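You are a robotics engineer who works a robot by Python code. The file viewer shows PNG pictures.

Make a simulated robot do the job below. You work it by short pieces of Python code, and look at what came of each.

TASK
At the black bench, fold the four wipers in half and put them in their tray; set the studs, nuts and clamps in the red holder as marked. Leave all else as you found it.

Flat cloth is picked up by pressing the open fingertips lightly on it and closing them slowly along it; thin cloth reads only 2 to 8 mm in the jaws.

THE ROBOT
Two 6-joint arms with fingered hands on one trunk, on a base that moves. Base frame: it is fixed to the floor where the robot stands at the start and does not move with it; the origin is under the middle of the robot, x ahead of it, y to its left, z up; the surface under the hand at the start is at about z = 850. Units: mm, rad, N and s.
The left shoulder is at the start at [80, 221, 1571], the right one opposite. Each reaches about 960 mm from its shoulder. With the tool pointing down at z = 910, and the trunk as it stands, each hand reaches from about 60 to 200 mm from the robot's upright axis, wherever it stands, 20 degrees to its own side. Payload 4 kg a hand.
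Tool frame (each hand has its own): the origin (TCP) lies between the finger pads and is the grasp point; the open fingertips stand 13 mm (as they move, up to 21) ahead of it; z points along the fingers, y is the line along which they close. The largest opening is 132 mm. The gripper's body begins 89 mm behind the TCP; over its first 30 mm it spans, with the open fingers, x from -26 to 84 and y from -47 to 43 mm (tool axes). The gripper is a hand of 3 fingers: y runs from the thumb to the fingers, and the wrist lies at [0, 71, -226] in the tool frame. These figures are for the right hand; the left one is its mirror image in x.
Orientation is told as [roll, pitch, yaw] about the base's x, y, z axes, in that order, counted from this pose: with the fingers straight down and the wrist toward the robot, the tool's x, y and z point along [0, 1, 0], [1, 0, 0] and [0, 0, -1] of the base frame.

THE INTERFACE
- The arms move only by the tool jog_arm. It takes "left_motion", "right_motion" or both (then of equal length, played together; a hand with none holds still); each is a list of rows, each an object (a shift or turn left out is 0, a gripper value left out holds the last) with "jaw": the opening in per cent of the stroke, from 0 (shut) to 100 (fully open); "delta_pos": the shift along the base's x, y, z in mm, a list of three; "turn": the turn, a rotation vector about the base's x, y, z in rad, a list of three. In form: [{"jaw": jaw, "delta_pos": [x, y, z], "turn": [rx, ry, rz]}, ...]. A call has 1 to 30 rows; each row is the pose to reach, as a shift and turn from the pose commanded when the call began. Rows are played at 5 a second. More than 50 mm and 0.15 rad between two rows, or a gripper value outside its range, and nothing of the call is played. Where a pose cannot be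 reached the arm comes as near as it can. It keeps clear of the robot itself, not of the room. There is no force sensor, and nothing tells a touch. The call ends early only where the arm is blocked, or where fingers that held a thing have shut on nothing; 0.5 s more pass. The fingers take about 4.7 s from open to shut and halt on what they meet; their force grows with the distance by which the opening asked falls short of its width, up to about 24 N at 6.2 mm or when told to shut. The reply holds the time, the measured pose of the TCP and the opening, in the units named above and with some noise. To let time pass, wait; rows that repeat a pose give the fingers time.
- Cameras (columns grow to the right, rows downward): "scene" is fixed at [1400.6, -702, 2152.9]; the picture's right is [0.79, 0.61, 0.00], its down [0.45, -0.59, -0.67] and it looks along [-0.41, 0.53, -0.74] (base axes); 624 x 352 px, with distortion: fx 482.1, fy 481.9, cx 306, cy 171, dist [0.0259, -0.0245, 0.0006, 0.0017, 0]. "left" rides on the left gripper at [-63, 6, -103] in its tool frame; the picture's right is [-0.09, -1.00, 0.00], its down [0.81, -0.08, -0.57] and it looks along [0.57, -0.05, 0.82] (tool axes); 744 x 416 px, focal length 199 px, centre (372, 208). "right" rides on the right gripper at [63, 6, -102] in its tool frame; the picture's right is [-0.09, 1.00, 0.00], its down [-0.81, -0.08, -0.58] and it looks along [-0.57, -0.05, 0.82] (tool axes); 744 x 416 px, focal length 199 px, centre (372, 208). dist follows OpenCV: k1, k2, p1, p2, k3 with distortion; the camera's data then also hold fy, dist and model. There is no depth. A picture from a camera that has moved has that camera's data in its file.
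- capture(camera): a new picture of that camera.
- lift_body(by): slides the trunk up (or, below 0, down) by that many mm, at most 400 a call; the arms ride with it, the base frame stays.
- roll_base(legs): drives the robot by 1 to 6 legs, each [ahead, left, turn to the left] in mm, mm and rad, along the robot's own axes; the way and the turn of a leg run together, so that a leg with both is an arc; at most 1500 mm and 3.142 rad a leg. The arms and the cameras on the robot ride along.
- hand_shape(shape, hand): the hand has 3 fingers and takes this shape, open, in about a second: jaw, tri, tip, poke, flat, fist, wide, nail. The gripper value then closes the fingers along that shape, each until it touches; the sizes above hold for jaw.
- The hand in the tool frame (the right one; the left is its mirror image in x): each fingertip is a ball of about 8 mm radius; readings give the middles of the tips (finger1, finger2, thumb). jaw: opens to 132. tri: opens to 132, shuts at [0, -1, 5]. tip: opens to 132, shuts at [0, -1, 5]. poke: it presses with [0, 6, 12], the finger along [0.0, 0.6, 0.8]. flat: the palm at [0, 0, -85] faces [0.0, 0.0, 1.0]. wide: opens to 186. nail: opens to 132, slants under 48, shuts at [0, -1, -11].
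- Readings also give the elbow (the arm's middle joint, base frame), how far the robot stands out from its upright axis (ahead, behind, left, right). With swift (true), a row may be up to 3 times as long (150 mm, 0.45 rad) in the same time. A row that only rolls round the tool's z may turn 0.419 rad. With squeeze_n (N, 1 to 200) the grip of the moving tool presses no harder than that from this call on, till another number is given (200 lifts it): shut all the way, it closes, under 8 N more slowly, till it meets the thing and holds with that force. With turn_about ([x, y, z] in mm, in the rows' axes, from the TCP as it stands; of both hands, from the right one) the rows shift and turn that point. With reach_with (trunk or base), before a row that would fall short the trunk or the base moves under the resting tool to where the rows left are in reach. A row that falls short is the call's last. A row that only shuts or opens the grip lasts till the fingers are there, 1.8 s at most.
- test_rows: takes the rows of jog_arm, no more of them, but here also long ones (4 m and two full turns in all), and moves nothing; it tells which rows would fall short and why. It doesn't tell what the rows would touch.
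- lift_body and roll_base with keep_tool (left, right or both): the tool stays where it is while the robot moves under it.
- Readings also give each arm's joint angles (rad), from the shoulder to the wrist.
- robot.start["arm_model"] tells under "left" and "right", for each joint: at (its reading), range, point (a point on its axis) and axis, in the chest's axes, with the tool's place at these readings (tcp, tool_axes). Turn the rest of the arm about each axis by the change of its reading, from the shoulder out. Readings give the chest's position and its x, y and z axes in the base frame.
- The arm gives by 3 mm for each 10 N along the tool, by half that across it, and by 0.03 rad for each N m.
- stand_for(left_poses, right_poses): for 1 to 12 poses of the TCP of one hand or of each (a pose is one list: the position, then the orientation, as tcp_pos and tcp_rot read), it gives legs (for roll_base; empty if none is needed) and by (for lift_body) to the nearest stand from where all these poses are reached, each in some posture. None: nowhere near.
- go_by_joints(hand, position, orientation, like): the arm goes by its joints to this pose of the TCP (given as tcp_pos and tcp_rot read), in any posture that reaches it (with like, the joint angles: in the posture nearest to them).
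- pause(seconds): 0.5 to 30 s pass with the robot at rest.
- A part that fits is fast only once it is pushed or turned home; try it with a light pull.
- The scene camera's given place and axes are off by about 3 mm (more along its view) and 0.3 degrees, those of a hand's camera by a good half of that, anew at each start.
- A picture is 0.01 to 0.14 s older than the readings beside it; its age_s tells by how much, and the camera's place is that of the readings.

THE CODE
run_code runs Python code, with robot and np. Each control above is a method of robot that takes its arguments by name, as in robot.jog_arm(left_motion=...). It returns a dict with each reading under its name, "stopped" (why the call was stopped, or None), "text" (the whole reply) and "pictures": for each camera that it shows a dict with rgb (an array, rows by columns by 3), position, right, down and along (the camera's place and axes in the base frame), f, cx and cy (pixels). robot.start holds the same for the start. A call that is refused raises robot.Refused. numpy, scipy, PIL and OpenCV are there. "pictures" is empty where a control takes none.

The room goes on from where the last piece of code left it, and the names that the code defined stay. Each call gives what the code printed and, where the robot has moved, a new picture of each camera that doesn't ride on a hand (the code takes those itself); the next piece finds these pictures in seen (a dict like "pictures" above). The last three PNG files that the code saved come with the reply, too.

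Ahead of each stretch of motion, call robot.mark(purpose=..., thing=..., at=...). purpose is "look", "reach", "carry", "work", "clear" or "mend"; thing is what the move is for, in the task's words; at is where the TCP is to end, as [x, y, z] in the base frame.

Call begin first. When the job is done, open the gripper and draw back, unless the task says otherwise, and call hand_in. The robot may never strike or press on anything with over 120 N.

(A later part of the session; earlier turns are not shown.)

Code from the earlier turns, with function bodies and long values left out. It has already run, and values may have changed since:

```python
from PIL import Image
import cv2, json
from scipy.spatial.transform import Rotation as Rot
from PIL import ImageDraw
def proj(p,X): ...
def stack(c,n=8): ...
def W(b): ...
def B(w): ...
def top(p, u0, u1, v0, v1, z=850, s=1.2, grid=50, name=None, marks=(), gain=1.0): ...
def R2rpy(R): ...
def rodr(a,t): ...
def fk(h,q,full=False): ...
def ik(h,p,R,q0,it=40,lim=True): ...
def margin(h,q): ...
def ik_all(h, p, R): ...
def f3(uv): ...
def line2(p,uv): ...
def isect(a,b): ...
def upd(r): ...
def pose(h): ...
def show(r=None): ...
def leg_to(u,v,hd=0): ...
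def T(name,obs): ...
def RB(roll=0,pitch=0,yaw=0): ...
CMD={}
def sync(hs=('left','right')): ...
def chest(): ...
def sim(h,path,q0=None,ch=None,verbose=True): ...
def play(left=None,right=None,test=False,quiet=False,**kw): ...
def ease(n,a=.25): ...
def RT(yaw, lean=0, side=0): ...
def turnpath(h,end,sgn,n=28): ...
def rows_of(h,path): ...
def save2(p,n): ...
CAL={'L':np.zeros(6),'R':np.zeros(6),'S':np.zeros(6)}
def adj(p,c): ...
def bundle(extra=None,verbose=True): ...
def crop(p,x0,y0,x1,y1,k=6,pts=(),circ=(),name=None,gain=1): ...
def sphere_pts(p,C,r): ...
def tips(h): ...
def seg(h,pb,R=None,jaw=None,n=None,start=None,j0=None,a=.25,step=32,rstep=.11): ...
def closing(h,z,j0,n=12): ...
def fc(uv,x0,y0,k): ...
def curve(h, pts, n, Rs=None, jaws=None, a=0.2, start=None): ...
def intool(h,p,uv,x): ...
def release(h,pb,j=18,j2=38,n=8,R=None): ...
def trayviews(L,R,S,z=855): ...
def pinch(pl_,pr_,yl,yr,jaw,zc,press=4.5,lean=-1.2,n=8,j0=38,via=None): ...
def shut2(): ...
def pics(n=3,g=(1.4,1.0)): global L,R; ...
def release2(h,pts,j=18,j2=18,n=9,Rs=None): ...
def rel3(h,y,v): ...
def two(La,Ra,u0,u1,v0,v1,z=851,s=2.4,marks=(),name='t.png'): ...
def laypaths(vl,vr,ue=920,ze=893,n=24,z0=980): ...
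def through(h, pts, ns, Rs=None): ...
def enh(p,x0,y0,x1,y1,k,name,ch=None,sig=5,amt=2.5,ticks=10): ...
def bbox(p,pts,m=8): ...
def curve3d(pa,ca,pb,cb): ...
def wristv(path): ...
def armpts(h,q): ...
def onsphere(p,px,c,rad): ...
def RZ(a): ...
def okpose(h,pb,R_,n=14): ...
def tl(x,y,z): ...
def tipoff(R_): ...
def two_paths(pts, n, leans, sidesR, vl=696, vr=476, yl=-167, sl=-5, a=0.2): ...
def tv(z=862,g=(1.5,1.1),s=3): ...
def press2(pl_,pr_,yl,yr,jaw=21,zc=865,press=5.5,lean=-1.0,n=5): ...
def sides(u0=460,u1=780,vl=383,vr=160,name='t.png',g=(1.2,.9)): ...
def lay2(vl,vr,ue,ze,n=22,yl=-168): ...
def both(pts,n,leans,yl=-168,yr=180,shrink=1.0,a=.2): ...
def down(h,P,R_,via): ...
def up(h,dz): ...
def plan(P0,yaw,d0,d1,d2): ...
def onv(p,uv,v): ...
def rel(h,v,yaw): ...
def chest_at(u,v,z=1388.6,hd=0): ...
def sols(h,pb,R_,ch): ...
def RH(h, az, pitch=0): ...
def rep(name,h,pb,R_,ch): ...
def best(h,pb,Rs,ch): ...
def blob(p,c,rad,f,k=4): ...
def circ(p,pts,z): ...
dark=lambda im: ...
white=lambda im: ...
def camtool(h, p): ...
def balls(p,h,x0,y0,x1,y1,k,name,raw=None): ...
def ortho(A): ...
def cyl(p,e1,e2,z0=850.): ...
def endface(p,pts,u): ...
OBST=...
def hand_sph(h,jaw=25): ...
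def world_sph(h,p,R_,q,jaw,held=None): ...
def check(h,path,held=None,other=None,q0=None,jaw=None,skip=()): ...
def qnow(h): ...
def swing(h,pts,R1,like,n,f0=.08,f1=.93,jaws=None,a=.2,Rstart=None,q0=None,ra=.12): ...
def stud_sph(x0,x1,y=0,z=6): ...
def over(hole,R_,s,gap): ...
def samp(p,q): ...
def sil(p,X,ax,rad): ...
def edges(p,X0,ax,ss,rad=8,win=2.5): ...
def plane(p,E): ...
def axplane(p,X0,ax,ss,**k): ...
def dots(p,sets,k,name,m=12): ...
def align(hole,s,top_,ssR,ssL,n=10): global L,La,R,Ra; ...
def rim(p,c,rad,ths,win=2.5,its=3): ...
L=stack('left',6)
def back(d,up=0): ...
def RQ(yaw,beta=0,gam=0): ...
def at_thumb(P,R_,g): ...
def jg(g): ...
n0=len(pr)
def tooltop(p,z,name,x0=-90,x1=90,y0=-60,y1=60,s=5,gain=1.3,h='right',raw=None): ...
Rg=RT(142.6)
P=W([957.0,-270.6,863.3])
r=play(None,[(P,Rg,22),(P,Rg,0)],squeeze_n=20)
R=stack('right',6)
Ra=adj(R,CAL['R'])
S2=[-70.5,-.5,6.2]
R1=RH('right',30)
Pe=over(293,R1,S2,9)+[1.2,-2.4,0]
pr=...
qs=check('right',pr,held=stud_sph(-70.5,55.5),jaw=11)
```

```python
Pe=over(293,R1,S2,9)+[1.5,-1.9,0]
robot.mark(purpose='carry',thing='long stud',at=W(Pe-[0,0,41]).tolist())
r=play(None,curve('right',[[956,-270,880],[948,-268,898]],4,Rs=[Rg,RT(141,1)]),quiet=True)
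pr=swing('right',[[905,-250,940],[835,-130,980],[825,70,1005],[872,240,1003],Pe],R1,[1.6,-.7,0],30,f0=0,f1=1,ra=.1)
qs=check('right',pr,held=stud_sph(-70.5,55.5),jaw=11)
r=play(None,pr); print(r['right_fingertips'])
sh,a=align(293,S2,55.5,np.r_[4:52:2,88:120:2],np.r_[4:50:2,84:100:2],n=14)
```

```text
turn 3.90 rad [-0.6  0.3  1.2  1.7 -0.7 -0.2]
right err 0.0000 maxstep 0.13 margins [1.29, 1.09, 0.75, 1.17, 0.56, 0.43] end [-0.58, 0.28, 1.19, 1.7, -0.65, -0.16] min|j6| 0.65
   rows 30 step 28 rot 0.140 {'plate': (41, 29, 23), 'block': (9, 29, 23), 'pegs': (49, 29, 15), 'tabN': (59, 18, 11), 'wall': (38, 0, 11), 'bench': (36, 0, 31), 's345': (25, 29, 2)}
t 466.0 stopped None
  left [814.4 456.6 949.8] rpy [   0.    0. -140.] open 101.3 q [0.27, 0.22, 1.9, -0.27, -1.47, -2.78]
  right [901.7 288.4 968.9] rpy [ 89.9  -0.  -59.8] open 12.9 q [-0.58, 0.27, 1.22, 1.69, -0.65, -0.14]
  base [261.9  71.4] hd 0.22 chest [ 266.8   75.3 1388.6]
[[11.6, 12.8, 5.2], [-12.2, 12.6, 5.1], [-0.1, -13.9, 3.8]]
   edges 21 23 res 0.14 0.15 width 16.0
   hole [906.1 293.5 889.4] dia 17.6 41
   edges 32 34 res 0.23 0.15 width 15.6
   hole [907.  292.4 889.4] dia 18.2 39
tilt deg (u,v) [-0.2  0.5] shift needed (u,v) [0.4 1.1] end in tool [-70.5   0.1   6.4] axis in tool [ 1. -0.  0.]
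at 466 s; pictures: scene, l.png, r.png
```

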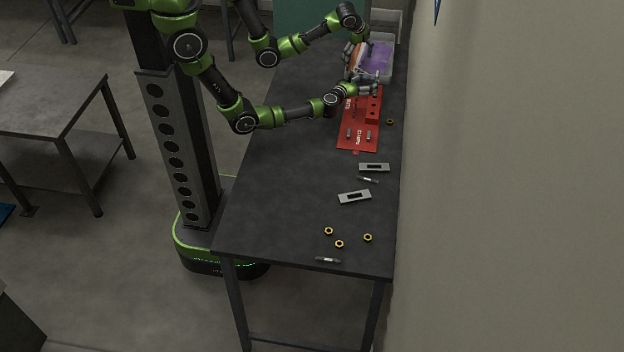

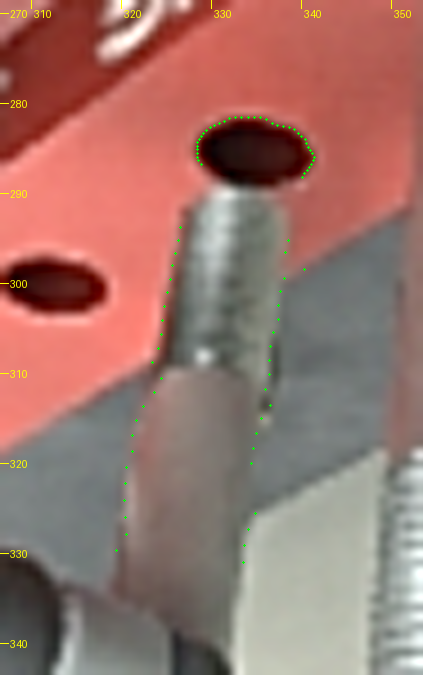

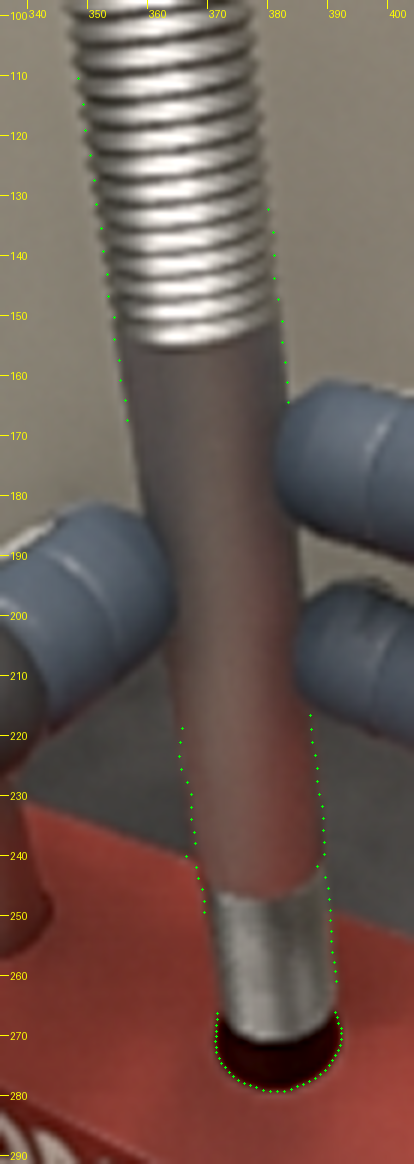

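```python
def insert(sh,ds=(1.5,4,7.5,12,19,28,36,41)):
    p0,R0_=CMD['right']; sh=sh+W([.3,.3,0])
    r=play(None,[(p0+sh*min(1,.8+i)-[0,0,d],R0_,None) for i,d in enumerate(ds)]); print(r['right_fingertips'])
    global R,L
    L=stack('left',4);R=stack('right',4); enh(R,320,70,440,300,4,'r.png',sig=3,amt=1);enh(L,280,230,400,370,6,'l.png',sig=3,amt=1)
insert(sh)
```

```text
t 468.1 stopped None
  left [814.5 456.7 949.7] rpy [   0.    0. -140.] open 101.3 q [0.27, 0.22, 1.9, -0.27, -1.47, -2.78]
  right [903.3 290.  928.4] rpy [ 90.    0.  -59.8] open 12.9 q [-0.58, 0.31, 1.03, 1.86, -0.68, -0.37]
  base [261.9  71.4] hd 0.22 chest [ 267.    75.4 1388.6]
[[11.6, 12.8, 5.2], [-12.2, 12.6, 5.1], [-0.1, -13.9, 3.8]]
at 468 s; pictures: scene, r.png, l.png
```

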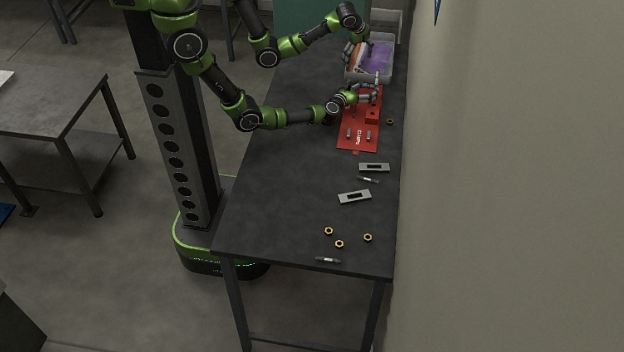

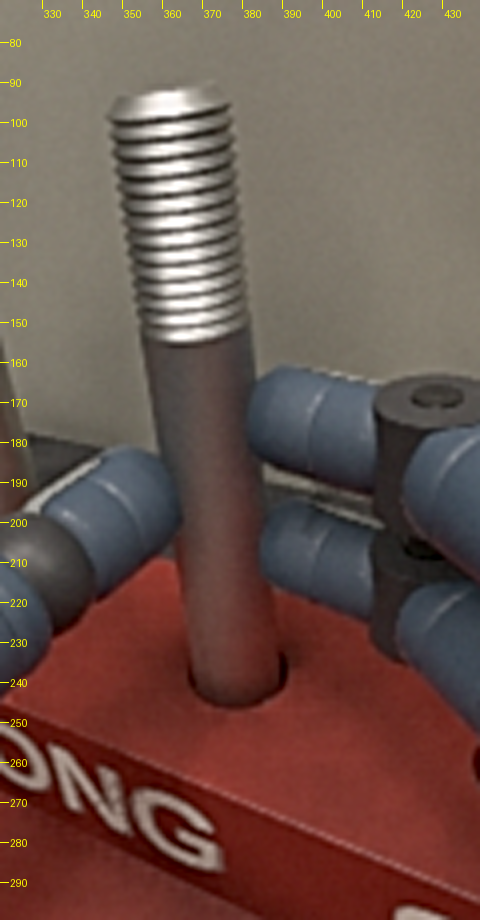

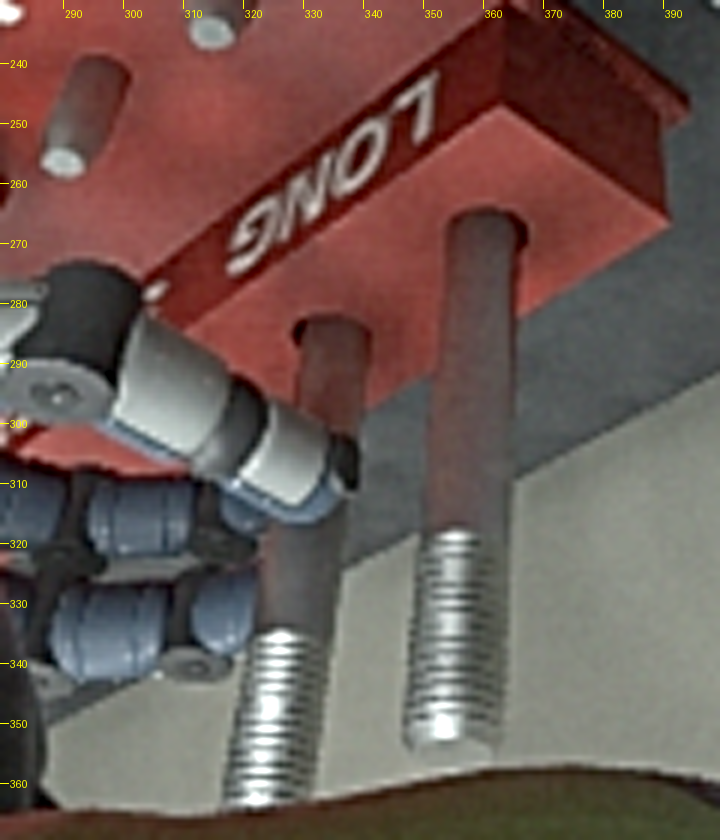

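```python
OBST['s293']=((897,284,880),(915,301,983))
ch=chest()
for l,s in((0,0),(3,0),(3,-3),(5,-5),(0,-5)): rep('short2 l%d s%d'%(l,s),'right',(848,-479,864),RT(-88,l,s),ch); rep('   up','right',(848,-479,900),RT(-88,l,s),ch)
Rg=RT(-100)
pr=[(*CMD['right'],22)]+swing('right',[back(28,2),back(70,25),[845,100,975],[890,-70,950],[930,-131,915],[935,-136,897]],Rg,[.6,-1.6,1.6],22,f0=.12,f1=.92,jaws=[22,22,22,21,20,20,20])
qs=check('right',pr); print(np.round(qs[::3],2))
```

```text
short2 l0 s0   r [0.67, 0.91, 0.47, -2.61, 1.84, -2.25] m0.17 | [0.67, 0.91, 0.47, 0.53, -1.84, 0.89] m0.16
   up          r [0.67, 0.86, 0.69, -2.58, 1.98, -2.16] m0.03 | [0.67, 0.86, 0.69, 0.56, -1.98, 0.98] m0.03
short2 l3 s0   r [0.68, 0.84, 0.61, -2.58, 1.87, -2.25] m0.13 | [0.68, 0.84, 0.61, 0.56, -1.87, 0.89] m0.13
   up          r [0.68, 0.81, 0.78, -2.55, 1.99, -2.17] m0.02 | [0.68, 0.81, 0.78, 0.59, -1.99, 0.97] m0.02
short2 l3 s-3  r [0.67, 0.79, 0.71, -2.61, 1.88, -2.22] m0.13 | [0.67, 0.79, 0.71, 0.53, -1.88, 0.92] m0.13
   up          r [0.67, 0.77, 0.86, -2.58, 1.99, -2.15] m0.02 | [0.67, 0.77, 0.86, 0.56, -1.99, 0.99] m0.02
short2 l5 s-5  r [0.66, 0.74, 0.82, -2.61, 1.88, -2.22] m0.12 | [0.66, 0.73, 0.82, 0.53, -1.88, 0.92] m0.12
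   up          r [0.66, 0.73, 0.95, -2.59, 1.98, -2.16] m0.03 | [0.66, 0.72, 0.95, 0.55, -1.98, 0.99] m0.03
short2 l0 s-5  r [0.64, 0.82, 0.67, -2.66, 1.87, -2.19] m0.14 | [0.64, 0.81, 0.68, 0.48, -1.87, 0.95] m0.13
   up          r [0.64, 0.79, 0.82, -2.64, 1.98, -2.13] m0.02 | [0.64, 0.79, 0.83, 0.51, -1.98, 1.01] m0.02
turn 1.83 rad [ 0.1  0.6  1.2  0.7 -1.7  1.7]
right err 0.0001 maxstep 0.24 margins [1.28, 1.21, 0.74, 0.99, 0.25, 1.22] end [0.1, 0.59, 1.16, 0.7, -1.66, 1.74] min|j6| 0.66
   rows 23 step 30 rot 0.114 {'plate': (23, 0, 15), 'block': (15, 0, 10), 'pegs': (15, 0, 15), 'tabN': (39, 0, 18), 'wall': (11, 22, 16), 'bench': (23, 0, 18), 's345': (17, 0, 2), 's293': (1, 0, 2)}
[[-0.6  0.3  1.   1.9 -0.7 -0.4]
 [-0.6  0.2  1.2  1.8 -0.7 -0.3]
 [-0.5  0.1  1.6  1.4 -0.9  0.4]
 [-0.2  0.1  1.8  1.2 -1.3  0.9]
 [-0.1  0.2  1.8  1.1 -1.5  1.3]
 [ 0.   0.3  1.7  0.9 -1.7  1.6]
 [ 0.1  0.5  1.5  0.8 -1.8  1.8]
 [ 0.1  0.6  1.2  0.7 -1.7  1.8]]
at 468 s; pictures: none, as the robot has not moved
```

```python
robot.mark(purpose='reach',thing='short stud',at=W([936,-136.4,863.5]).tolist())
r=play(None,pr); print(r['right_fingertips'])
R=stack('right',8);Ra=adj(R,CAL['R']);R16=R;tooltop(Ra,858,'r.png',raw=R,x0=-90,x1=50,y0=-70,y1=70,s=6)
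L=stack('left',6);enh(L,280,230,400,370,6,'l.png',sig=3,amt=1)
```

```text
t 474.5 stopped None
  left [814.5 455.8 950.1] rpy [  -0.1    0.  -140. ] open 101.3 q [0.27, 0.22, 1.9, -0.27, -1.47, -2.78]
  right [ 935.1 -135.8  898. ] rpy [   0.1   -0.1 -100.1] open 27.5 q [0.1, 0.58, 1.2, 0.7, -1.67, 1.75]
  base [261.9  71.4] hd 0.22 chest [ 267.4   74.  1388.6]
[[11.3, 21.6, 4.5], [-12.1, 22.2, 5.0], [0.2, -21.5, 4.6]]
tool at [ 934.7 -135.9  897.7]
at 475 s; pictures: scene, r.png, l.png
```

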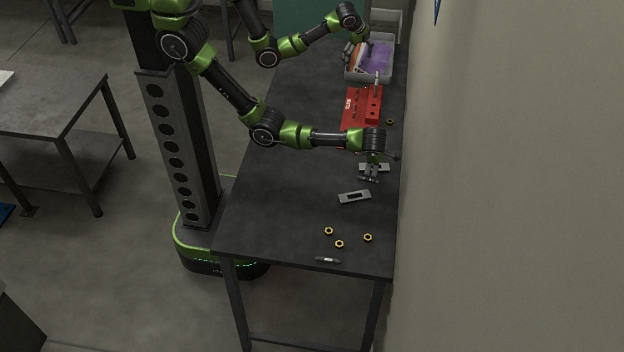

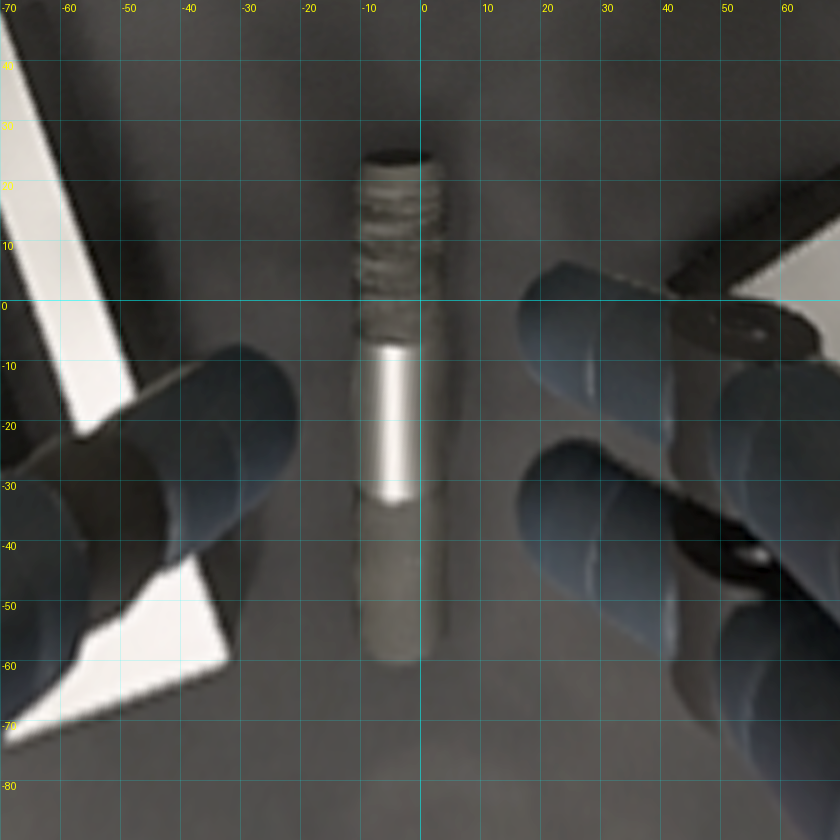

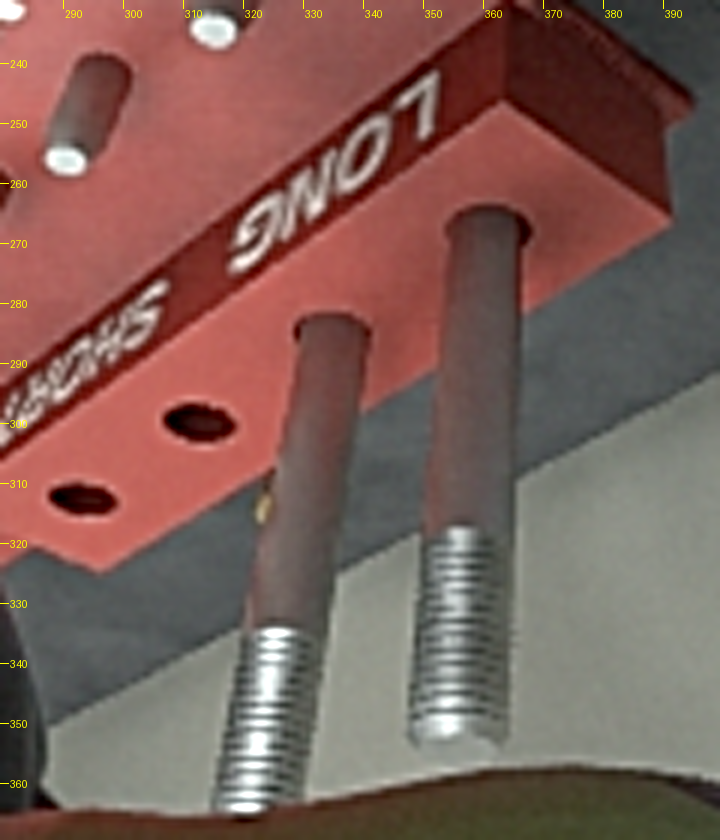

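```python
pr=through('right',[[937,-133.5,879],[937.2,-133.3,863.2]],[2,3],Rs=[Rg]*2); pr+=[(pr[-1][0],Rg,0)]
r=play(None,pr,squeeze_n=20); print(r['right_fingertips'])
R=stack('right',6);Ra=adj(R,CAL['R']);tooltop(Ra,858,'r.png',raw=R,x0=-90,x1=50,y0=-70,y1=70,s=6)
S3=[-57.2,-.3,6.2]; Pe=over(241,R1,S3,9)+[1.7,-1.3,0]
pr=swing('right',[[935,-133,890],[900,-80,945],[858,50,985],[872,190,988],Pe],R1,[1.6,-.7,0],20,f0=.1,f1=.95)
qs=check('right',pr,held=stud_sph(-57.2,22),jaw=11); print(np.round(qs[::3],2))
```

```text
t 477.6 stopped None
  left [814.5 456.  950.1] rpy [  -0.1    0.  -140. ] open 101.3 q [0.27, 0.22, 1.9, -0.27, -1.47, -2.78]
  right [ 937.4 -131.6  864.3] rpy [   0.1   -0.1 -100.1] open 12.2 q [0.09, 0.58, 1.09, 0.69, -1.59, 1.7]
  base [261.9  71.4] hd 0.22 chest [ 267.3   74.3 1388.6]
[[12.2, 13.4, 5.3], [-11.8, 12.2, 4.9], [-0.9, -14.1, 3.5]]
tool at [ 937.2 -131.7  864.3]
turn 1.77 rad [-0.5  0.2  1.2  1.7 -0.8 -0.2]
right err 0.0001 maxstep 0.25 margins [1.38, 1.22, 0.7, 1.17, 0.28, 1.27] end [-0.48, 0.21, 1.25, 1.69, -0.75, -0.16] min|j6| 0.75
   rows 20 step 30 rot 0.114 {'plate': (41, 19, 23), 'block': (9, 19, 23), 'pegs': (39, 19, 15), 'tabN': (53, 19, 17), 'wall': (9, 0, 16), 'bench': (7, 0, 23), 's293': (24, 19, 2)}
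[[ 0.1  0.6  1.1  0.7 -1.6  1.7]
 [ 0.1  0.5  1.4  0.8 -1.7  1.7]
 [ 0.   0.3  1.7  0.9 -1.7  1.6]
 [-0.1  0.2  1.9  1.  -1.5  1.4]
 [-0.2  0.1  1.8  1.1 -1.3  1. ]
 [-0.4  0.1  1.6  1.3 -0.9  0.5]
 [-0.5  0.2  1.3  1.7 -0.8 -0.1]]
at 478 s; pictures: scene, r.png
```

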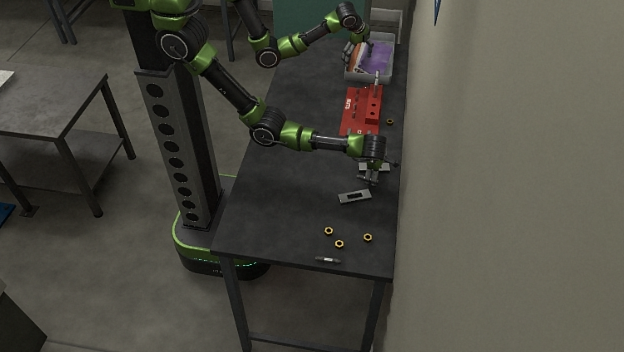

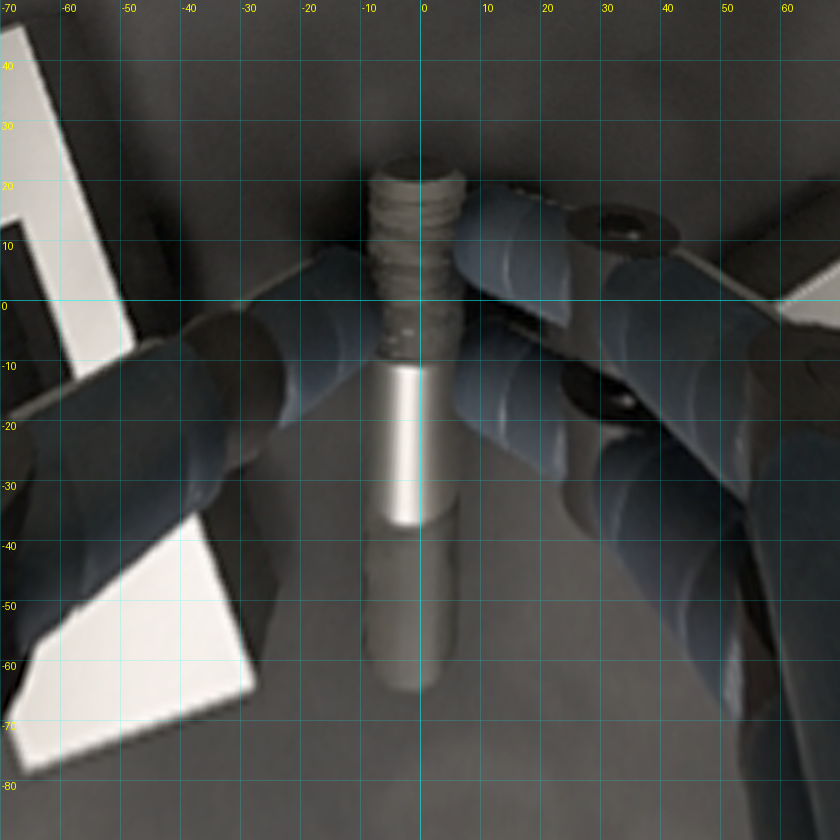

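```python
S3=[-58,-1.4,6.3]; Pe=over(241,R1,S3,9)+[1.7,-1.3,0]
pr=swing('right',[[935,-133,890],[900,-80,945],[858,50,985],[872,190,988],Pe],R1,[1.6,-.7,0],21,f0=.1,f1=.95)
robot.mark(purpose='carry',thing='short stud',at=W(Pe-[0,0,36]).tolist())
r=play(None,pr); print(r['right_fingertips'])
sh,a=align(241,S3,22,np.r_[4:42:1.5,73:78:1.],np.r_[4:40:1.5],n=14)
```

```text
turn 1.77 rad [-0.5  0.2  1.2  1.7 -0.8 -0.2]
t 482.7 stopped None
  left [814.4 456.5 949.8] rpy [   0.    0. -140.] open 101.3 q [0.27, 0.22, 1.9, -0.27, -1.47, -2.78]
  right [903.2 237.  956.8] rpy [ 89.8  -0.1 -59.9] open 11.9 q [-0.48, 0.2, 1.27, 1.67, -0.74, -0.14]
  base [261.9  71.4] hd 0.22 chest [ 266.7   75.1 1388.6]
[[11.5, 12.9, 3.6], [-11.8, 12.2, 4.9], [-0.9, -14.1, 3.5]]
   edges 21 24 res 0.30 0.08 width 14.2
   hole [906.2 241.2 889.4] dia 17.6 41
   edges 30 29 res 0.15 0.45 width 15.5
   hole [906.8 240.4 889.4] dia 18.0 41
tilt deg (u,v) [ 0.1 -0.1] shift needed (u,v) [ 0.1 -0.7] end in tool [-58.   -1.6   6.1] axis in tool [ 1.  0. -0.]
at 483 s; pictures: scene, l.png, r.png
```

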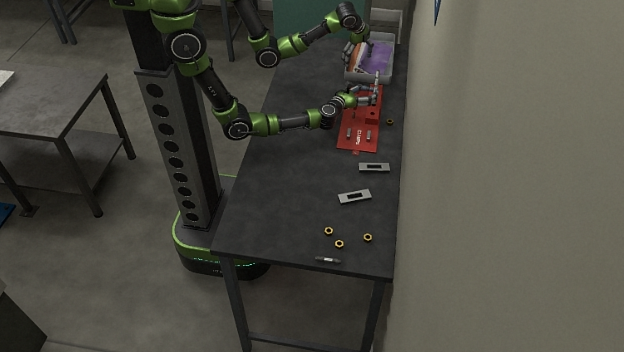

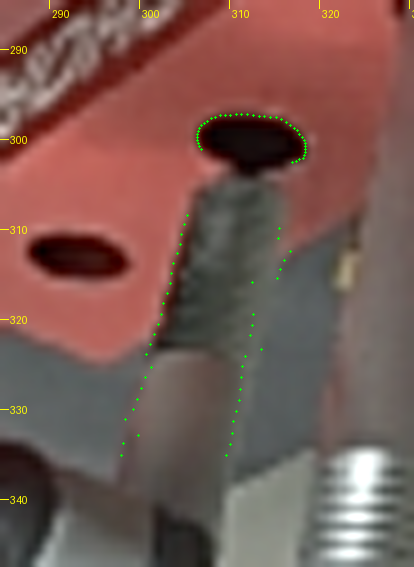

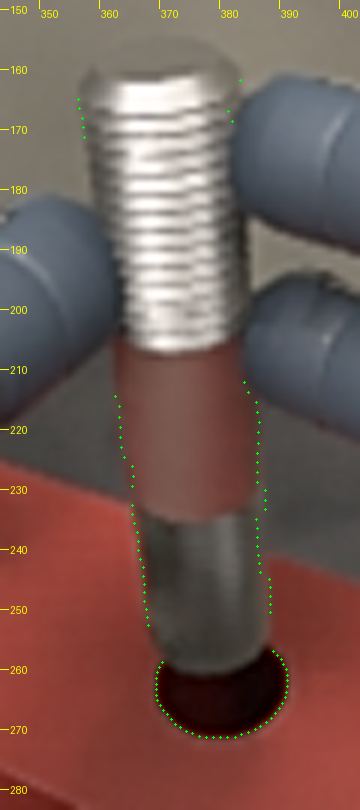

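```python
insert(W([-.5,-1.1,0]),ds=(1.5,4,7.5,12,19,27,33,37))
```

```text
t 484.7 stopped None
  left [814.4 456.6 949.8] rpy [   0.    0. -140.] open 101.3 q [0.27, 0.22, 1.9, -0.27, -1.47, -2.78]
  right [902.8 235.  919.7] rpy [ 89.8  -0.1 -60. ] open 12.2 q [-0.48, 0.23, 1.13, 1.8, -0.77, -0.31]
  base [261.9  71.4] hd 0.22 chest [ 266.7   75.1 1388.6]
[[12.7, 12.5, 4.1], [-12.1, 12.1, 4.1], [0.3, -15.6, 4.1]]
at 485 s; pictures: scene, r.png, l.png
```

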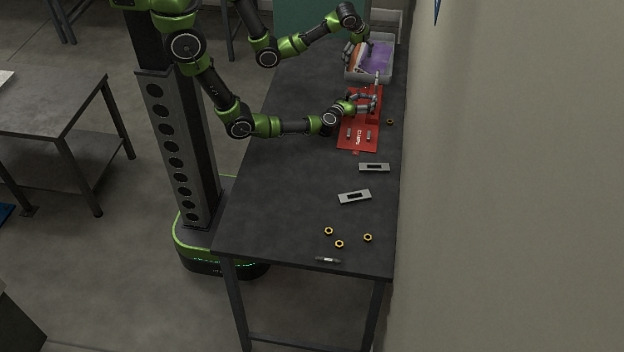

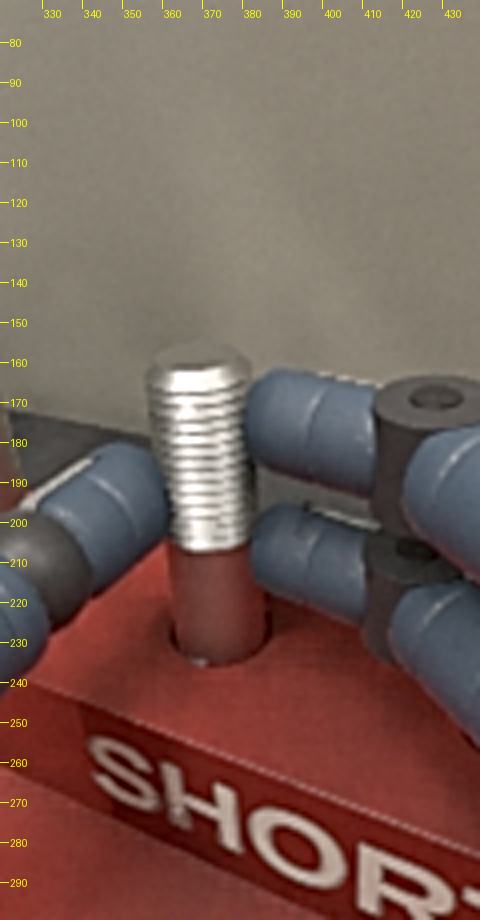

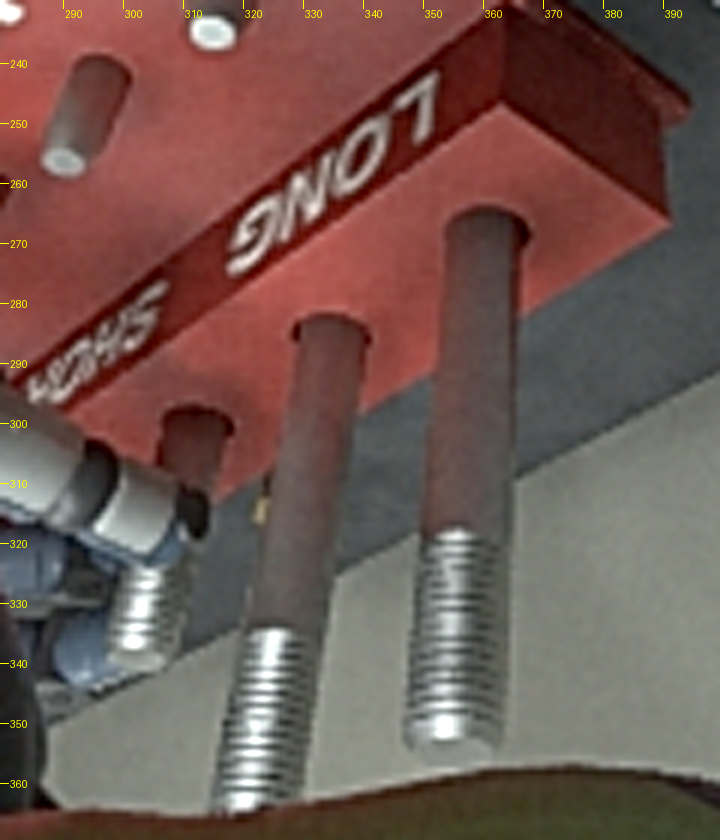

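```python
OBST['s241']=((897,232,880),(915,249,938))
Rg=RT(-88)
p1=[(*CMD['right'],22)]+swing('right',[back(28,3),back(70,28),[840,20,975],[842,-250,955],[845,-420,922],[847,-470,897]],RT(-103,3),[.5,-1.8,1.1],25,f0=.12,f1=1,jaws=[22,22,22,21,20,20,20],a=.15)
pr=p1[:-1]+[(W([847,-471,896]),RT(-101,3),20),(W([847.5,-476,889]),RT(-94,1.5),20),(W([848,-477.7,884]),RT(-89,0),20)]
qs=check('right',pr); print(np.round(qs[-9:],2)); print(np.round([B(p[0]) for p in pr[-8:]]))
```

```text
turn 1.71 rad [ 0.7  0.7  0.9  0.7 -1.9  1.2]
right err 0.0001 maxstep 0.18 margins [1.18, 1.07, 0.6, 1.05, 0.01, 1.76] end [0.67, 0.86, 0.63, 0.56, -1.93, 0.97] min|j6| 0.75
   rows 28 step 38 rot 0.125 {'plate': (15, 0, 15), 'block': (7, 0, 10), 'pegs': (13, 0, 15), 'tabF': (65, 2, 10), 'tabN': (28, 0, 17), 'bench': (14, 0, 18), 's293': (20, 0, 2), 's241': (-2, 0, 2)}
[[ 0.6  0.4  1.6  0.9 -2.   1.2]
 [ 0.6  0.4  1.5  0.9 -2.   1.2]
 [ 0.6  0.5  1.4  0.8 -2.   1.2]
 [ 0.7  0.6  1.3  0.8 -2.   1.2]
 [ 0.7  0.6  1.1  0.7 -1.9  1.2]
 [ 0.7  0.7  1.   0.7 -1.9  1.2]
 [ 0.7  0.7  0.9  0.7 -1.9  1.2]
 [ 0.7  0.8  0.8  0.6 -1.9  1.1]
 [ 0.7  0.9  0.6  0.6 -1.9  1. ]]
[[ 844. -355.  939.]
 [ 844. -388.  931.]
 [ 845. -420.  922.]
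 [ 846. -445.  911.]
 [ 847. -462.  902.]
 [ 847. -471.  896.]
 [ 848. -476.  889.]
 [ 848. -478.  884.]]
at 485 s; pictures: none, as the robot has not moved
```

```python
p1=[(*CMD['right'],22)]+swing('right',[back(28,3),back(70,28),[840,20,975],[842,-250,950],[845,-420,915],[847.5,-470,893],[848,-477.7,884]],RT(-89,0),[.5,-1.8,1.1],28,f0=.11,f1=1,jaws=[22,22,22,21,20,20,20,20],a=.16)
n=len(p1); pr=[(p,Rot.from_rotvec([0,0,np.radians(-16*np.sin(np.pi*np.clip((i-9)/(n-10),0,1))**1.3)]).as_matrix()@R_,j) for i,(p,R_,j) in enumerate(p1)]
qs=check('right',pr); print(np.round(qs[-12:,4],2))
if -qs[:,4].min()<1.97:
    robot.mark(purpose='reach',thing='short stud',at=W([848,-477.7,863.3]).tolist())
    r=play(None,pr); print(r['right_fingertips'])
    R=stack('right',8);Ra=adj(R,CAL['R']);R17=R;tooltop(Ra,858,'r.png',raw=R,x0=-90,x1=50,y0=-70,y1=70,s=6)
    L=stack('left',6);enh(L,280,230,400,370,6,'l.png',sig=3,amt=1)
```

```text
turn 1.69 rad [ 0.7  0.9  0.6  0.6 -1.9  1. ]
right err 0.0237 maxstep 0.18 margins [1.2, 1.09, 0.58, 1.05, 0.0, 1.75] end [0.67, 0.86, 0.63, 0.56, -1.93, 0.97] min|j6| 0.76
   rows 29 step 35 rot 0.094 {'plate': (15, 0, 15), 'block': (7, 0, 10), 'pegs': (13, 0, 15), 'tabF': (65, 2, 10), 'tabN': (28, 0, 17), 'bench': (14, 0, 18), 's293': (20, 0, 2), 's241': (-2, 0, 2)}
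[-1.7 -1.8 -1.8 -1.9 -1.9 -2.  -2.  -2.  -2.  -2.  -2.  -1.9]
at 485 s; pictures: none, as the robot has not moved
```

```python
def j6(pb,R_):
    c,A=chest(); q,e=ik('right',A.T@(W(pb)-c),A.T@R_,[.67,.86,.63,.56,-1.9,.97],lim=False); return q[4],q[2]
for pb in((848,-478,884),(847,-460,897),(845,-400,920)):
    print(pb)
    for y,l,s in((-89,0,0),(-105,0,0),(-120,0,0),(-89,10,0),(-89,20,0),(-89,0,-10),(-89,0,-20),(-89,0,10),(-89,10,-10),(-105,10,-10),(-89,-8,0),(-89,-8,-8)): print('  ',y,l,s,np.round(j6(pb,RT(y,l,s)),2))
```

```text
(848, -478, 884)
   -89 0 0 [-1.9  0.6]
   -105 0 0 [-1.8  0.8]
   -120 0 0 [-1.7  0.9]
   -89 10 0 [-1.9  0.9]
   -89 20 0 [-1.9  1.1]
   -89 0 -10 [-1.9  0.9]
   -89 0 -20 [-1.9  1.1]
   -89 0 10 [-2.   0.6]
   -89 10 -10 [-1.9  1.1]
   -105 10 -10 [-1.8  1.2]
   -89 -8 0 [-1.6 -0.1]
   -89 -8 -8 [-1.9  0.6]
(847, -460, 897)
   -89 0 0 [-2.   0.8]
   -105 0 0 [-1.9  0.9]
   -120 0 0 [-1.8  1.1]
   -89 10 0 [-2.  1.]
   -89 20 0 [-1.9  1.2]
   -89 0 -10 [-2.  1.]
   -89 0 -20 [-1.9  1.1]
   -89 0 10 [-1.9  0.4]
   -89 10 -10 [-1.9  1.2]
   -105 10 -10 [-1.8  1.3]
   -89 -8 0 [-1.9  0.5]
   -89 -8 -8 [-2.   0.8]
(845, -400, 920)
   -89 0 0 [-2.1  1.1]
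   -105 0 0 [-2.   1.2]
   -120 0 0 [-1.8  1.3]
   -89 10 0 [-2.   1.3]
   -89 20 0 [-2.   1.4]
   -89 0 -10 [-2.1  1.3]
   -89 0 -20 [-2.   1.4]
   -89 0 10 [-2.1  0.9]
   -89 10 -10 [-2.   1.4]
   -105 10 -10 [-1.9  1.5]
   -89 -8 0 [-2.1  0.9]
   -89 -8 -8 [-2.1  1.1]
at 485 s; pictures: none, as the robot has not moved
```

```python
p1=[(*CMD['right'],22)]+swing('right',[back(28,3),back(70,28),[840,20,975],[842,-250,950],[845,-420,915],[847.5,-468,893],[848,-477.7,880]],RT(-125,5),[.8,-1.7,1.4],28,f0=.11,f1=.72,jaws=[22,22,22,23,25,25,25,25],a=.16)
tail=[(-123,4.5),(-119,3.5),(-113,2.5),(-106,1.5),(-99,.7),(-93,0),(-90,0)]
pr=p1[:-7]+[(p,RT(*t),j) for (p,_,j),t in zip(p1[-7:],tail)]
qs=check('right',pr); print((qs[-12:,4]*100).round()); print(np.round([B(p[0]) for p in pr[-8:]]))
if -qs[:,4].min()<1.97:
    robot.mark(purpose='reach',thing='short stud',at=W([848,-477.7,863.3]).tolist())
    r=play(None,pr); print(r['right_fingertips'])
    R=stack('right',8);Ra=adj(R,CAL['R']);R17=R;tooltop(Ra,858,'r.png',raw=R,x0=-90,x1=50,y0=-70,y1=70,s=6)
    L=stack('left',6);enh(L,280,230,400,370,6,'l.png',sig=3,amt=1)
```

```text
turn 1.82 rad [ 0.7  0.6  1.1  0.8 -1.7  1.5]
right err 0.0001 maxstep 0.26 margins [1.2, 1.06, 0.54, 1.05, 0.07, 1.04] end [0.67, 0.86, 0.62, 0.56, -1.91, 0.97] min|j6| 0.74
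   rows 29 step 35 rot 0.123 {'plate': (15, 0, 15), 'block': (7, 0, 10), 'pegs': (13, 0, 15), 'tabF': (65, 2, 10), 'tabN': (28, 0, 17), 'bench': (14, 0, 18), 's293': (20, 0, 2), 's241': (-2, 0, 2)}
[-166. -169. -172. -174. -175. -178. -182. -187. -191. -193. -193. -191.]
[[ 843. -324.  938.]
 [ 843. -355.  932.]
 [ 844. -385.  925.]
 [ 845. -415.  916.]
 [ 846. -443.  907.]
 [ 847. -463.  897.]
 [ 848. -473.  887.]
 [ 848. -478.  880.]]
t 492.6 stopped None
  left [814.5 454.8 950.5] rpy [  -0.1    0.  -140. ] open 101.3 q [0.27, 0.22, 1.9, -0.27, -1.47, -2.78]
  right [ 847.9 -476.9  880. ] rpy [ -0.1  -0.1 -90. ] open 33.0 q [0.67, 0.83, 0.7, 0.57, -1.94, 0.99]
  base [261.9  71.4] hd 0.22 chest [ 267.1   72.7 1388.6]
[[11.4, 24.0, 4.7], [-11.6, 23.2, 5.7], [-0.6, -26.0, 4.4]]
tool at [ 847.5 -476.9  879.9]
at 493 s; pictures: scene, r.png, l.png
```

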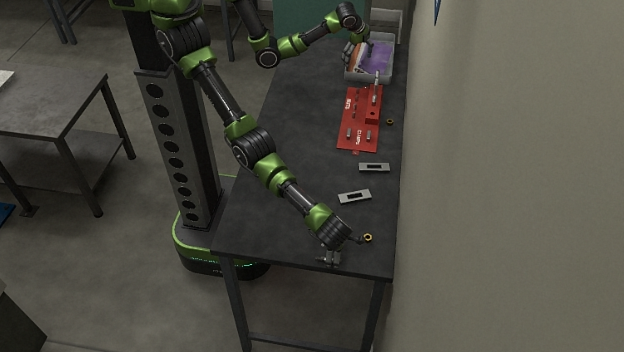

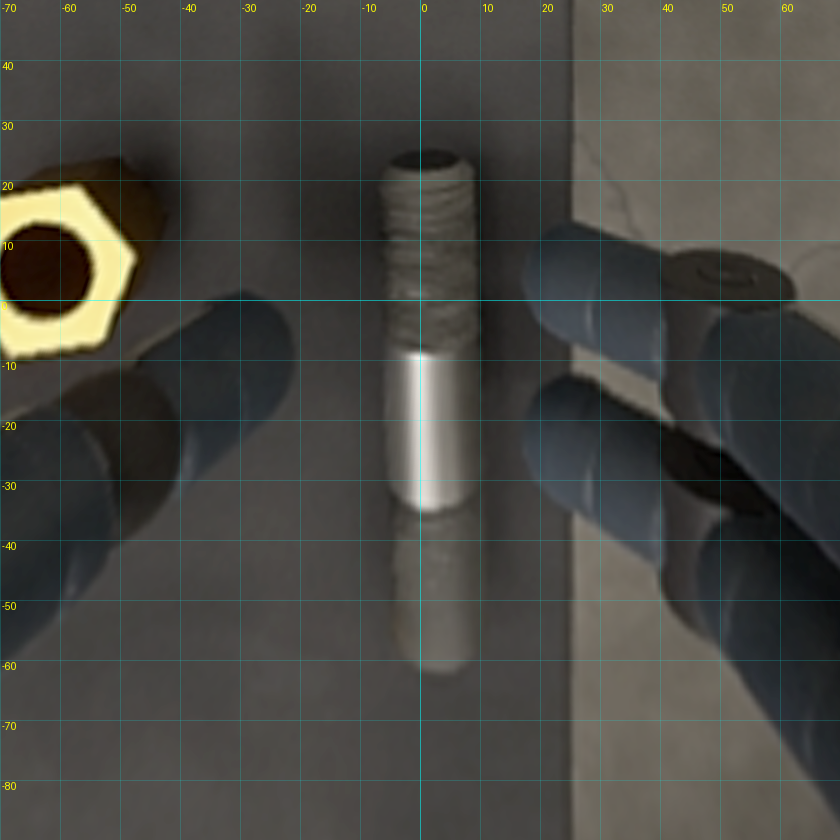

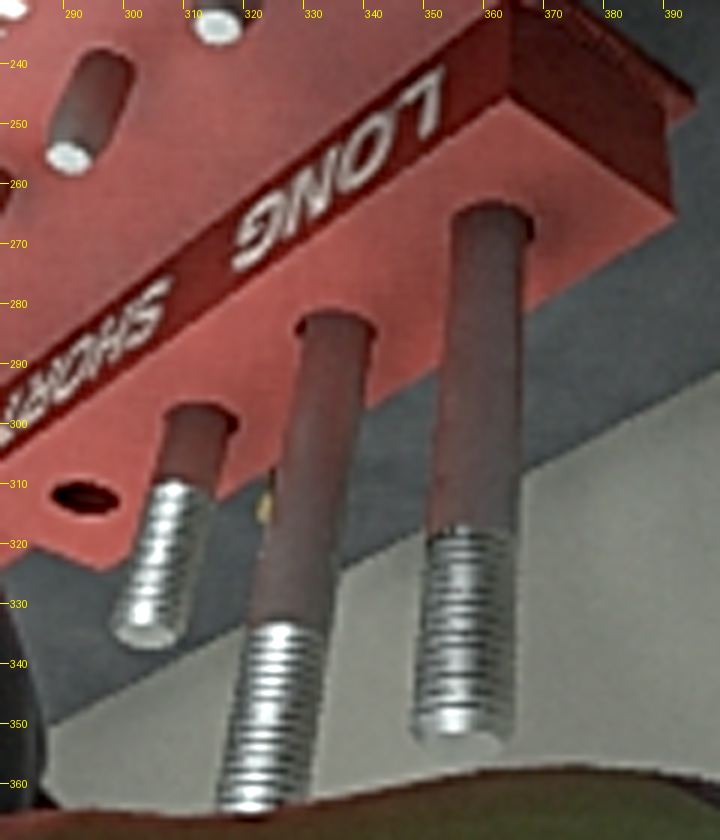

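```python
import inspect
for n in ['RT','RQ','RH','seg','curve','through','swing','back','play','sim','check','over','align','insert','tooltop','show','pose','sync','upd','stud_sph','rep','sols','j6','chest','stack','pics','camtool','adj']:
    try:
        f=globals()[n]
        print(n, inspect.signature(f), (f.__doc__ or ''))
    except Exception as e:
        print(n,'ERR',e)
show()
print(OBST)
```

```text
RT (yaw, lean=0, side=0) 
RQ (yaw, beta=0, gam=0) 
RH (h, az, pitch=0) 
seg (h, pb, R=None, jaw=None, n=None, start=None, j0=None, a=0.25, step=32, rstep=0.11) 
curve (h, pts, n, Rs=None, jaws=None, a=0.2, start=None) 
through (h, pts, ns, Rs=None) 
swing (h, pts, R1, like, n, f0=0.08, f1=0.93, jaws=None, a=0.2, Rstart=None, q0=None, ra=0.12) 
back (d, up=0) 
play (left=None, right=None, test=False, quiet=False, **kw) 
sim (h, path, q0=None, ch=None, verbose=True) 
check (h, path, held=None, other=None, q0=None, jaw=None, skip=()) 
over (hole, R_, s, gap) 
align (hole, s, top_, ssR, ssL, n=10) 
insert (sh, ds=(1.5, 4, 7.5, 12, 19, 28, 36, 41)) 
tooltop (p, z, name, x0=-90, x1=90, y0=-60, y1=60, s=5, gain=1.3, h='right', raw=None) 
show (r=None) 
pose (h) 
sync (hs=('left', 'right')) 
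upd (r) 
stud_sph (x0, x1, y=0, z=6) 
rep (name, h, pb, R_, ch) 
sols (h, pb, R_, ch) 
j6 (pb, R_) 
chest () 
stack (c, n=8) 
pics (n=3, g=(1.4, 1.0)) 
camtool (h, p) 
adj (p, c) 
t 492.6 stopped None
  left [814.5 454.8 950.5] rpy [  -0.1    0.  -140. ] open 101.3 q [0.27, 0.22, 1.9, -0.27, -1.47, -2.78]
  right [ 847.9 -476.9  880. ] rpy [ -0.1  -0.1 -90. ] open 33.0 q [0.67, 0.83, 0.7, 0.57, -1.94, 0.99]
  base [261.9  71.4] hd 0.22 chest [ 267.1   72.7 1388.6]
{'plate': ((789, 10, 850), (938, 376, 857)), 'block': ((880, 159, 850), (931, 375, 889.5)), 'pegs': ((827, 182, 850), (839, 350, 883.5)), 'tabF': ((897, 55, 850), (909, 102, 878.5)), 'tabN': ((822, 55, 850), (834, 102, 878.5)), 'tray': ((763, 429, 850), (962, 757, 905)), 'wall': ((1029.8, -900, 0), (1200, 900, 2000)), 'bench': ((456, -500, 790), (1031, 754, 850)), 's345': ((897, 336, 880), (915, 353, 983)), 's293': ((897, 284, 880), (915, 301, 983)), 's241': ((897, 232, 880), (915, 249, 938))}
at 493 s; pictures: none, as the robot has not moved
```

```python
print(S3, CMD['right'][0], B(CMD['right'][0]))
```

```text
[-58, -1.4, 6.3] [972.9 -27.1 880. ] [ 848.  -477.7  880. ]
at 493 s; pictures: none, as the robot has not moved
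```

```python
robot.mark(purpose='reach',thing='short stud',at=W([849,-479.8,863.2]).tolist())
pth=seg('right',[849,-479.8,863.2],RT(-88.7),n=3)
sim('right',pth)
r=play(None,pth+[(*pth[-1][:2],0)],squeeze_n=20)
print(r['right_fingertips'])
R=stack('right',4); Ra=adj(R,CAL['R'])
tooltop(Ra,857,'r.png',x0=-70,x1=50,y0=-40,y1=40,s=6,raw=R)
```

```text
right err 0.0000 maxstep 0.09 margins [1.2, 1.26, 0.46, 2.31, 0.11, 2.04] end [0.67, 0.9, 0.49, 0.54, -1.84, 0.91] min|j6| 1.84
t 495.3 stopped None
  left [814.4 455.1 950.5] rpy [  -0.1    0.  -140. ] open 101.3 q [0.27, 0.22, 1.9, -0.27, -1.47, -2.78]
  right [ 849.1 -478.6  864.2] rpy [ -0.1   0.  -89. ] open 13.9 q [0.67, 0.87, 0.56, 0.55, -1.87, 0.93]
  base [261.9  71.4] hd 0.22 chest [ 266.9   73.1 1388.6]
[[11.8, 12.4, 5.3], [-12.5, 12.7, 4.7], [-0.1, -14.1, 2.8]]
tool at [ 848.7 -478.8  864. ]
at 495 s; pictures: scene, r.png
```

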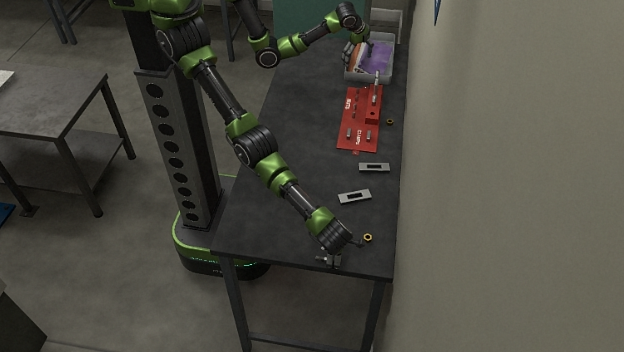

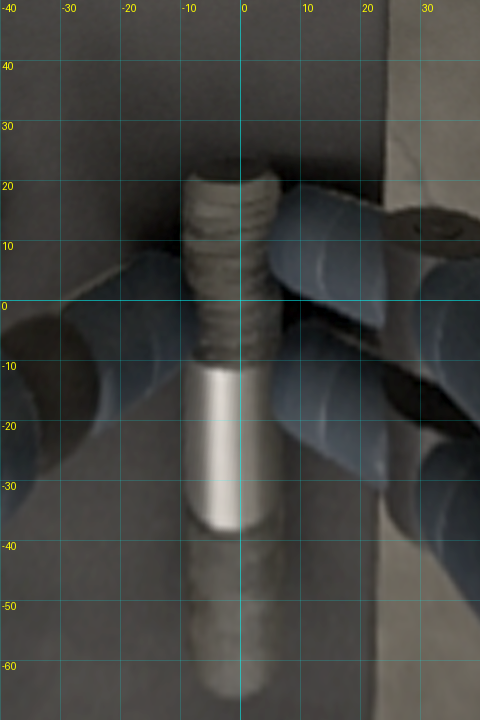

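```python
S4=[-58,-1.0,6.3]
R1=RH('right',30)
Pe=over(190,R1,S4,9)+[1.6,-1.6,0]; print(Pe)
held=stud_sph(-58,22)
sv=CMD['right']
p1=[(W([849,-479.8,867]),RT(-89),None),(W([848.5,-479,876]),RT(-92),None),(W([847,-476,889]),RT(-99,1),None),(W([845,-470,905]),RT(-106.5,2),None),(W([842,-459,924]),RT(-114,3.5),None),(W([839,-443,944]),RT(-121.5,5),None)]
qs=sim('right',p1)[0]; print(qs[:,4].round(2))
CMD['right']=p1[-1][:2]
p2=swing('right',[[835,-380,990],[850,-100,1010],[Pe[0]-3,Pe[1]-35,Pe[2]+32],Pe],R1,[1.6,-.7,0],24,f0=0,f1=.9,q0=qs[-1],ra=.06)
CMD['right']=sv
pth=p1+p2
qs=check('right',pth,held,skip=('bench',))
for (p,R_,_),q in zip(pth,qs): print(B(p).round(0),B(p+R_@S4).round(0),q.round(2))
```

```text
[902.6 183.3 956.4]
right err 0.0000 maxstep 0.19 margins [1.18, 1.27, 0.48, 2.08, 0.1, 1.34] end [0.68, 0.56, 1.35, 0.78, -1.84, 1.66] min|j6| 1.84
[-1.9 -1.9 -1.9 -1.9 -1.9 -1.8]
turn 1.81 rad [-0.4  0.1  1.3  1.6 -0.8 -0.1]
right err 0.0001 maxstep 0.19 margins [1.18, 1.14, 0.48, 1.22, 0.07, 1.34] end [-0.38, 0.15, 1.33, 1.65, -0.85, -0.11] min|j6| 0.85
   rows 30 step 34 rot 0.133 {'plate': (41, 29, 23), 'block': (9, 29, 23), 'pegs': (60, 29, 14), 'tabF': (61, 29, 10), 'tabN': (41, 29, 15), 's241': (30, 29, 2)}
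[ 849. -480.  867.] [ 791. -480.  861.] [ 0.7  0.9  0.5  0.5 -1.9  0.9]
[ 848. -479.  876.] [ 791. -476.  870.] [ 0.7  0.8  0.6  0.6 -1.9  1. ]
[ 847. -476.  889.] [ 790. -466.  882.] [ 0.7  0.8  0.8  0.6 -1.9  1.2]
[ 845. -470.  905.] [ 790. -453.  897.] [ 0.7  0.7  1.   0.7 -1.9  1.3]
[ 842. -459.  924.] [ 790. -434.  915.] [ 0.7  0.6  1.2  0.8 -1.9  1.5]
[ 839. -443.  944.] [ 791. -412.  933.] [ 0.7  0.6  1.4  0.8 -1.8  1.7]
[ 838. -437.  950.] [ 790. -407.  938.] [ 0.7  0.5  1.4  0.8 -1.9  1.6]
[ 837. -425.  961.] [ 788. -399.  946.] [ 0.7  0.5  1.5  0.8 -1.9  1.6]
[ 836. -408.  976.] [ 786. -385.  958.] [ 0.7  0.5  1.6  0.9 -1.9  1.6]
[ 835. -384.  989.] [ 785. -364.  967.] [ 0.7  0.4  1.6  0.9 -1.9  1.6]
[ 835. -356.  994.] [ 785. -338.  969.] [ 0.6  0.4  1.7  1.  -1.9  1.5]
[ 836. -325.  998.] [ 787. -311.  970.] [ 0.6  0.3  1.8  1.  -1.9  1.5]
[ 837. -294. 1001.] [ 789. -282.  970.] [ 0.6  0.3  1.9  1.1 -1.9  1.5]
[ 839. -261. 1004.] [ 793. -252.  970.] [ 0.5  0.2  1.9  1.1 -1.8  1.4]
[ 840. -228. 1006.] [ 797. -220.  969.] [ 0.5  0.2  1.9  1.1 -1.8  1.4]
[ 843. -195. 1008.] [ 801. -189.  967.] [ 0.4  0.1  2.   1.1 -1.7  1.3]
[ 845. -162. 1009.] [ 806. -157.  966.] [ 0.4  0.1  2.   1.1 -1.7  1.2]
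[ 848. -129. 1010.] [ 812. -125.  964.] [ 0.3  0.1  2.   1.2 -1.6  1.2]
[ 850.  -97. 1010.] [818. -94. 961.] [ 0.2  0.   2.   1.2 -1.6  1.1]
[ 855.  -64. 1010.] [826. -62. 959.] [ 0.2 -0.   2.   1.2 -1.5  1. ]
[ 861.  -31. 1009.] [837. -29. 956.] [ 0.1 -0.   1.9  1.2 -1.4  0.9]
[ 868.    2. 1007.] [848.   4. 952.] [ 0.  -0.   1.9  1.2 -1.3  0.8]
[ 876.   35. 1005.] [861.  37. 948.] [-0.1 -0.   1.8  1.3 -1.2  0.7]
[ 884.   67. 1001.] [873.  70. 944.] [-0.1  0.   1.8  1.3 -1.1  0.5]
[891.  98. 998.] [885. 101. 940.] [-0.2  0.   1.7  1.4 -1.1  0.4]
[897. 127. 993.] [896. 131. 935.] [-0.2  0.1  1.6  1.5 -1.   0.2]
[900. 151. 988.] [904. 155. 930.] [-0.3  0.1  1.5  1.5 -0.9  0.1]
[901. 167. 975.] [906. 171. 917.] [-0.3  0.1  1.4  1.6 -0.9 -0. ]
[902. 178. 963.] [907. 182. 905.] [-0.4  0.1  1.4  1.6 -0.9 -0.1]
[903. 183. 956.] [908. 187. 898.] [-0.4  0.1  1.3  1.6 -0.8 -0.1]
at 495 s; pictures: none, as the robot has not moved
```

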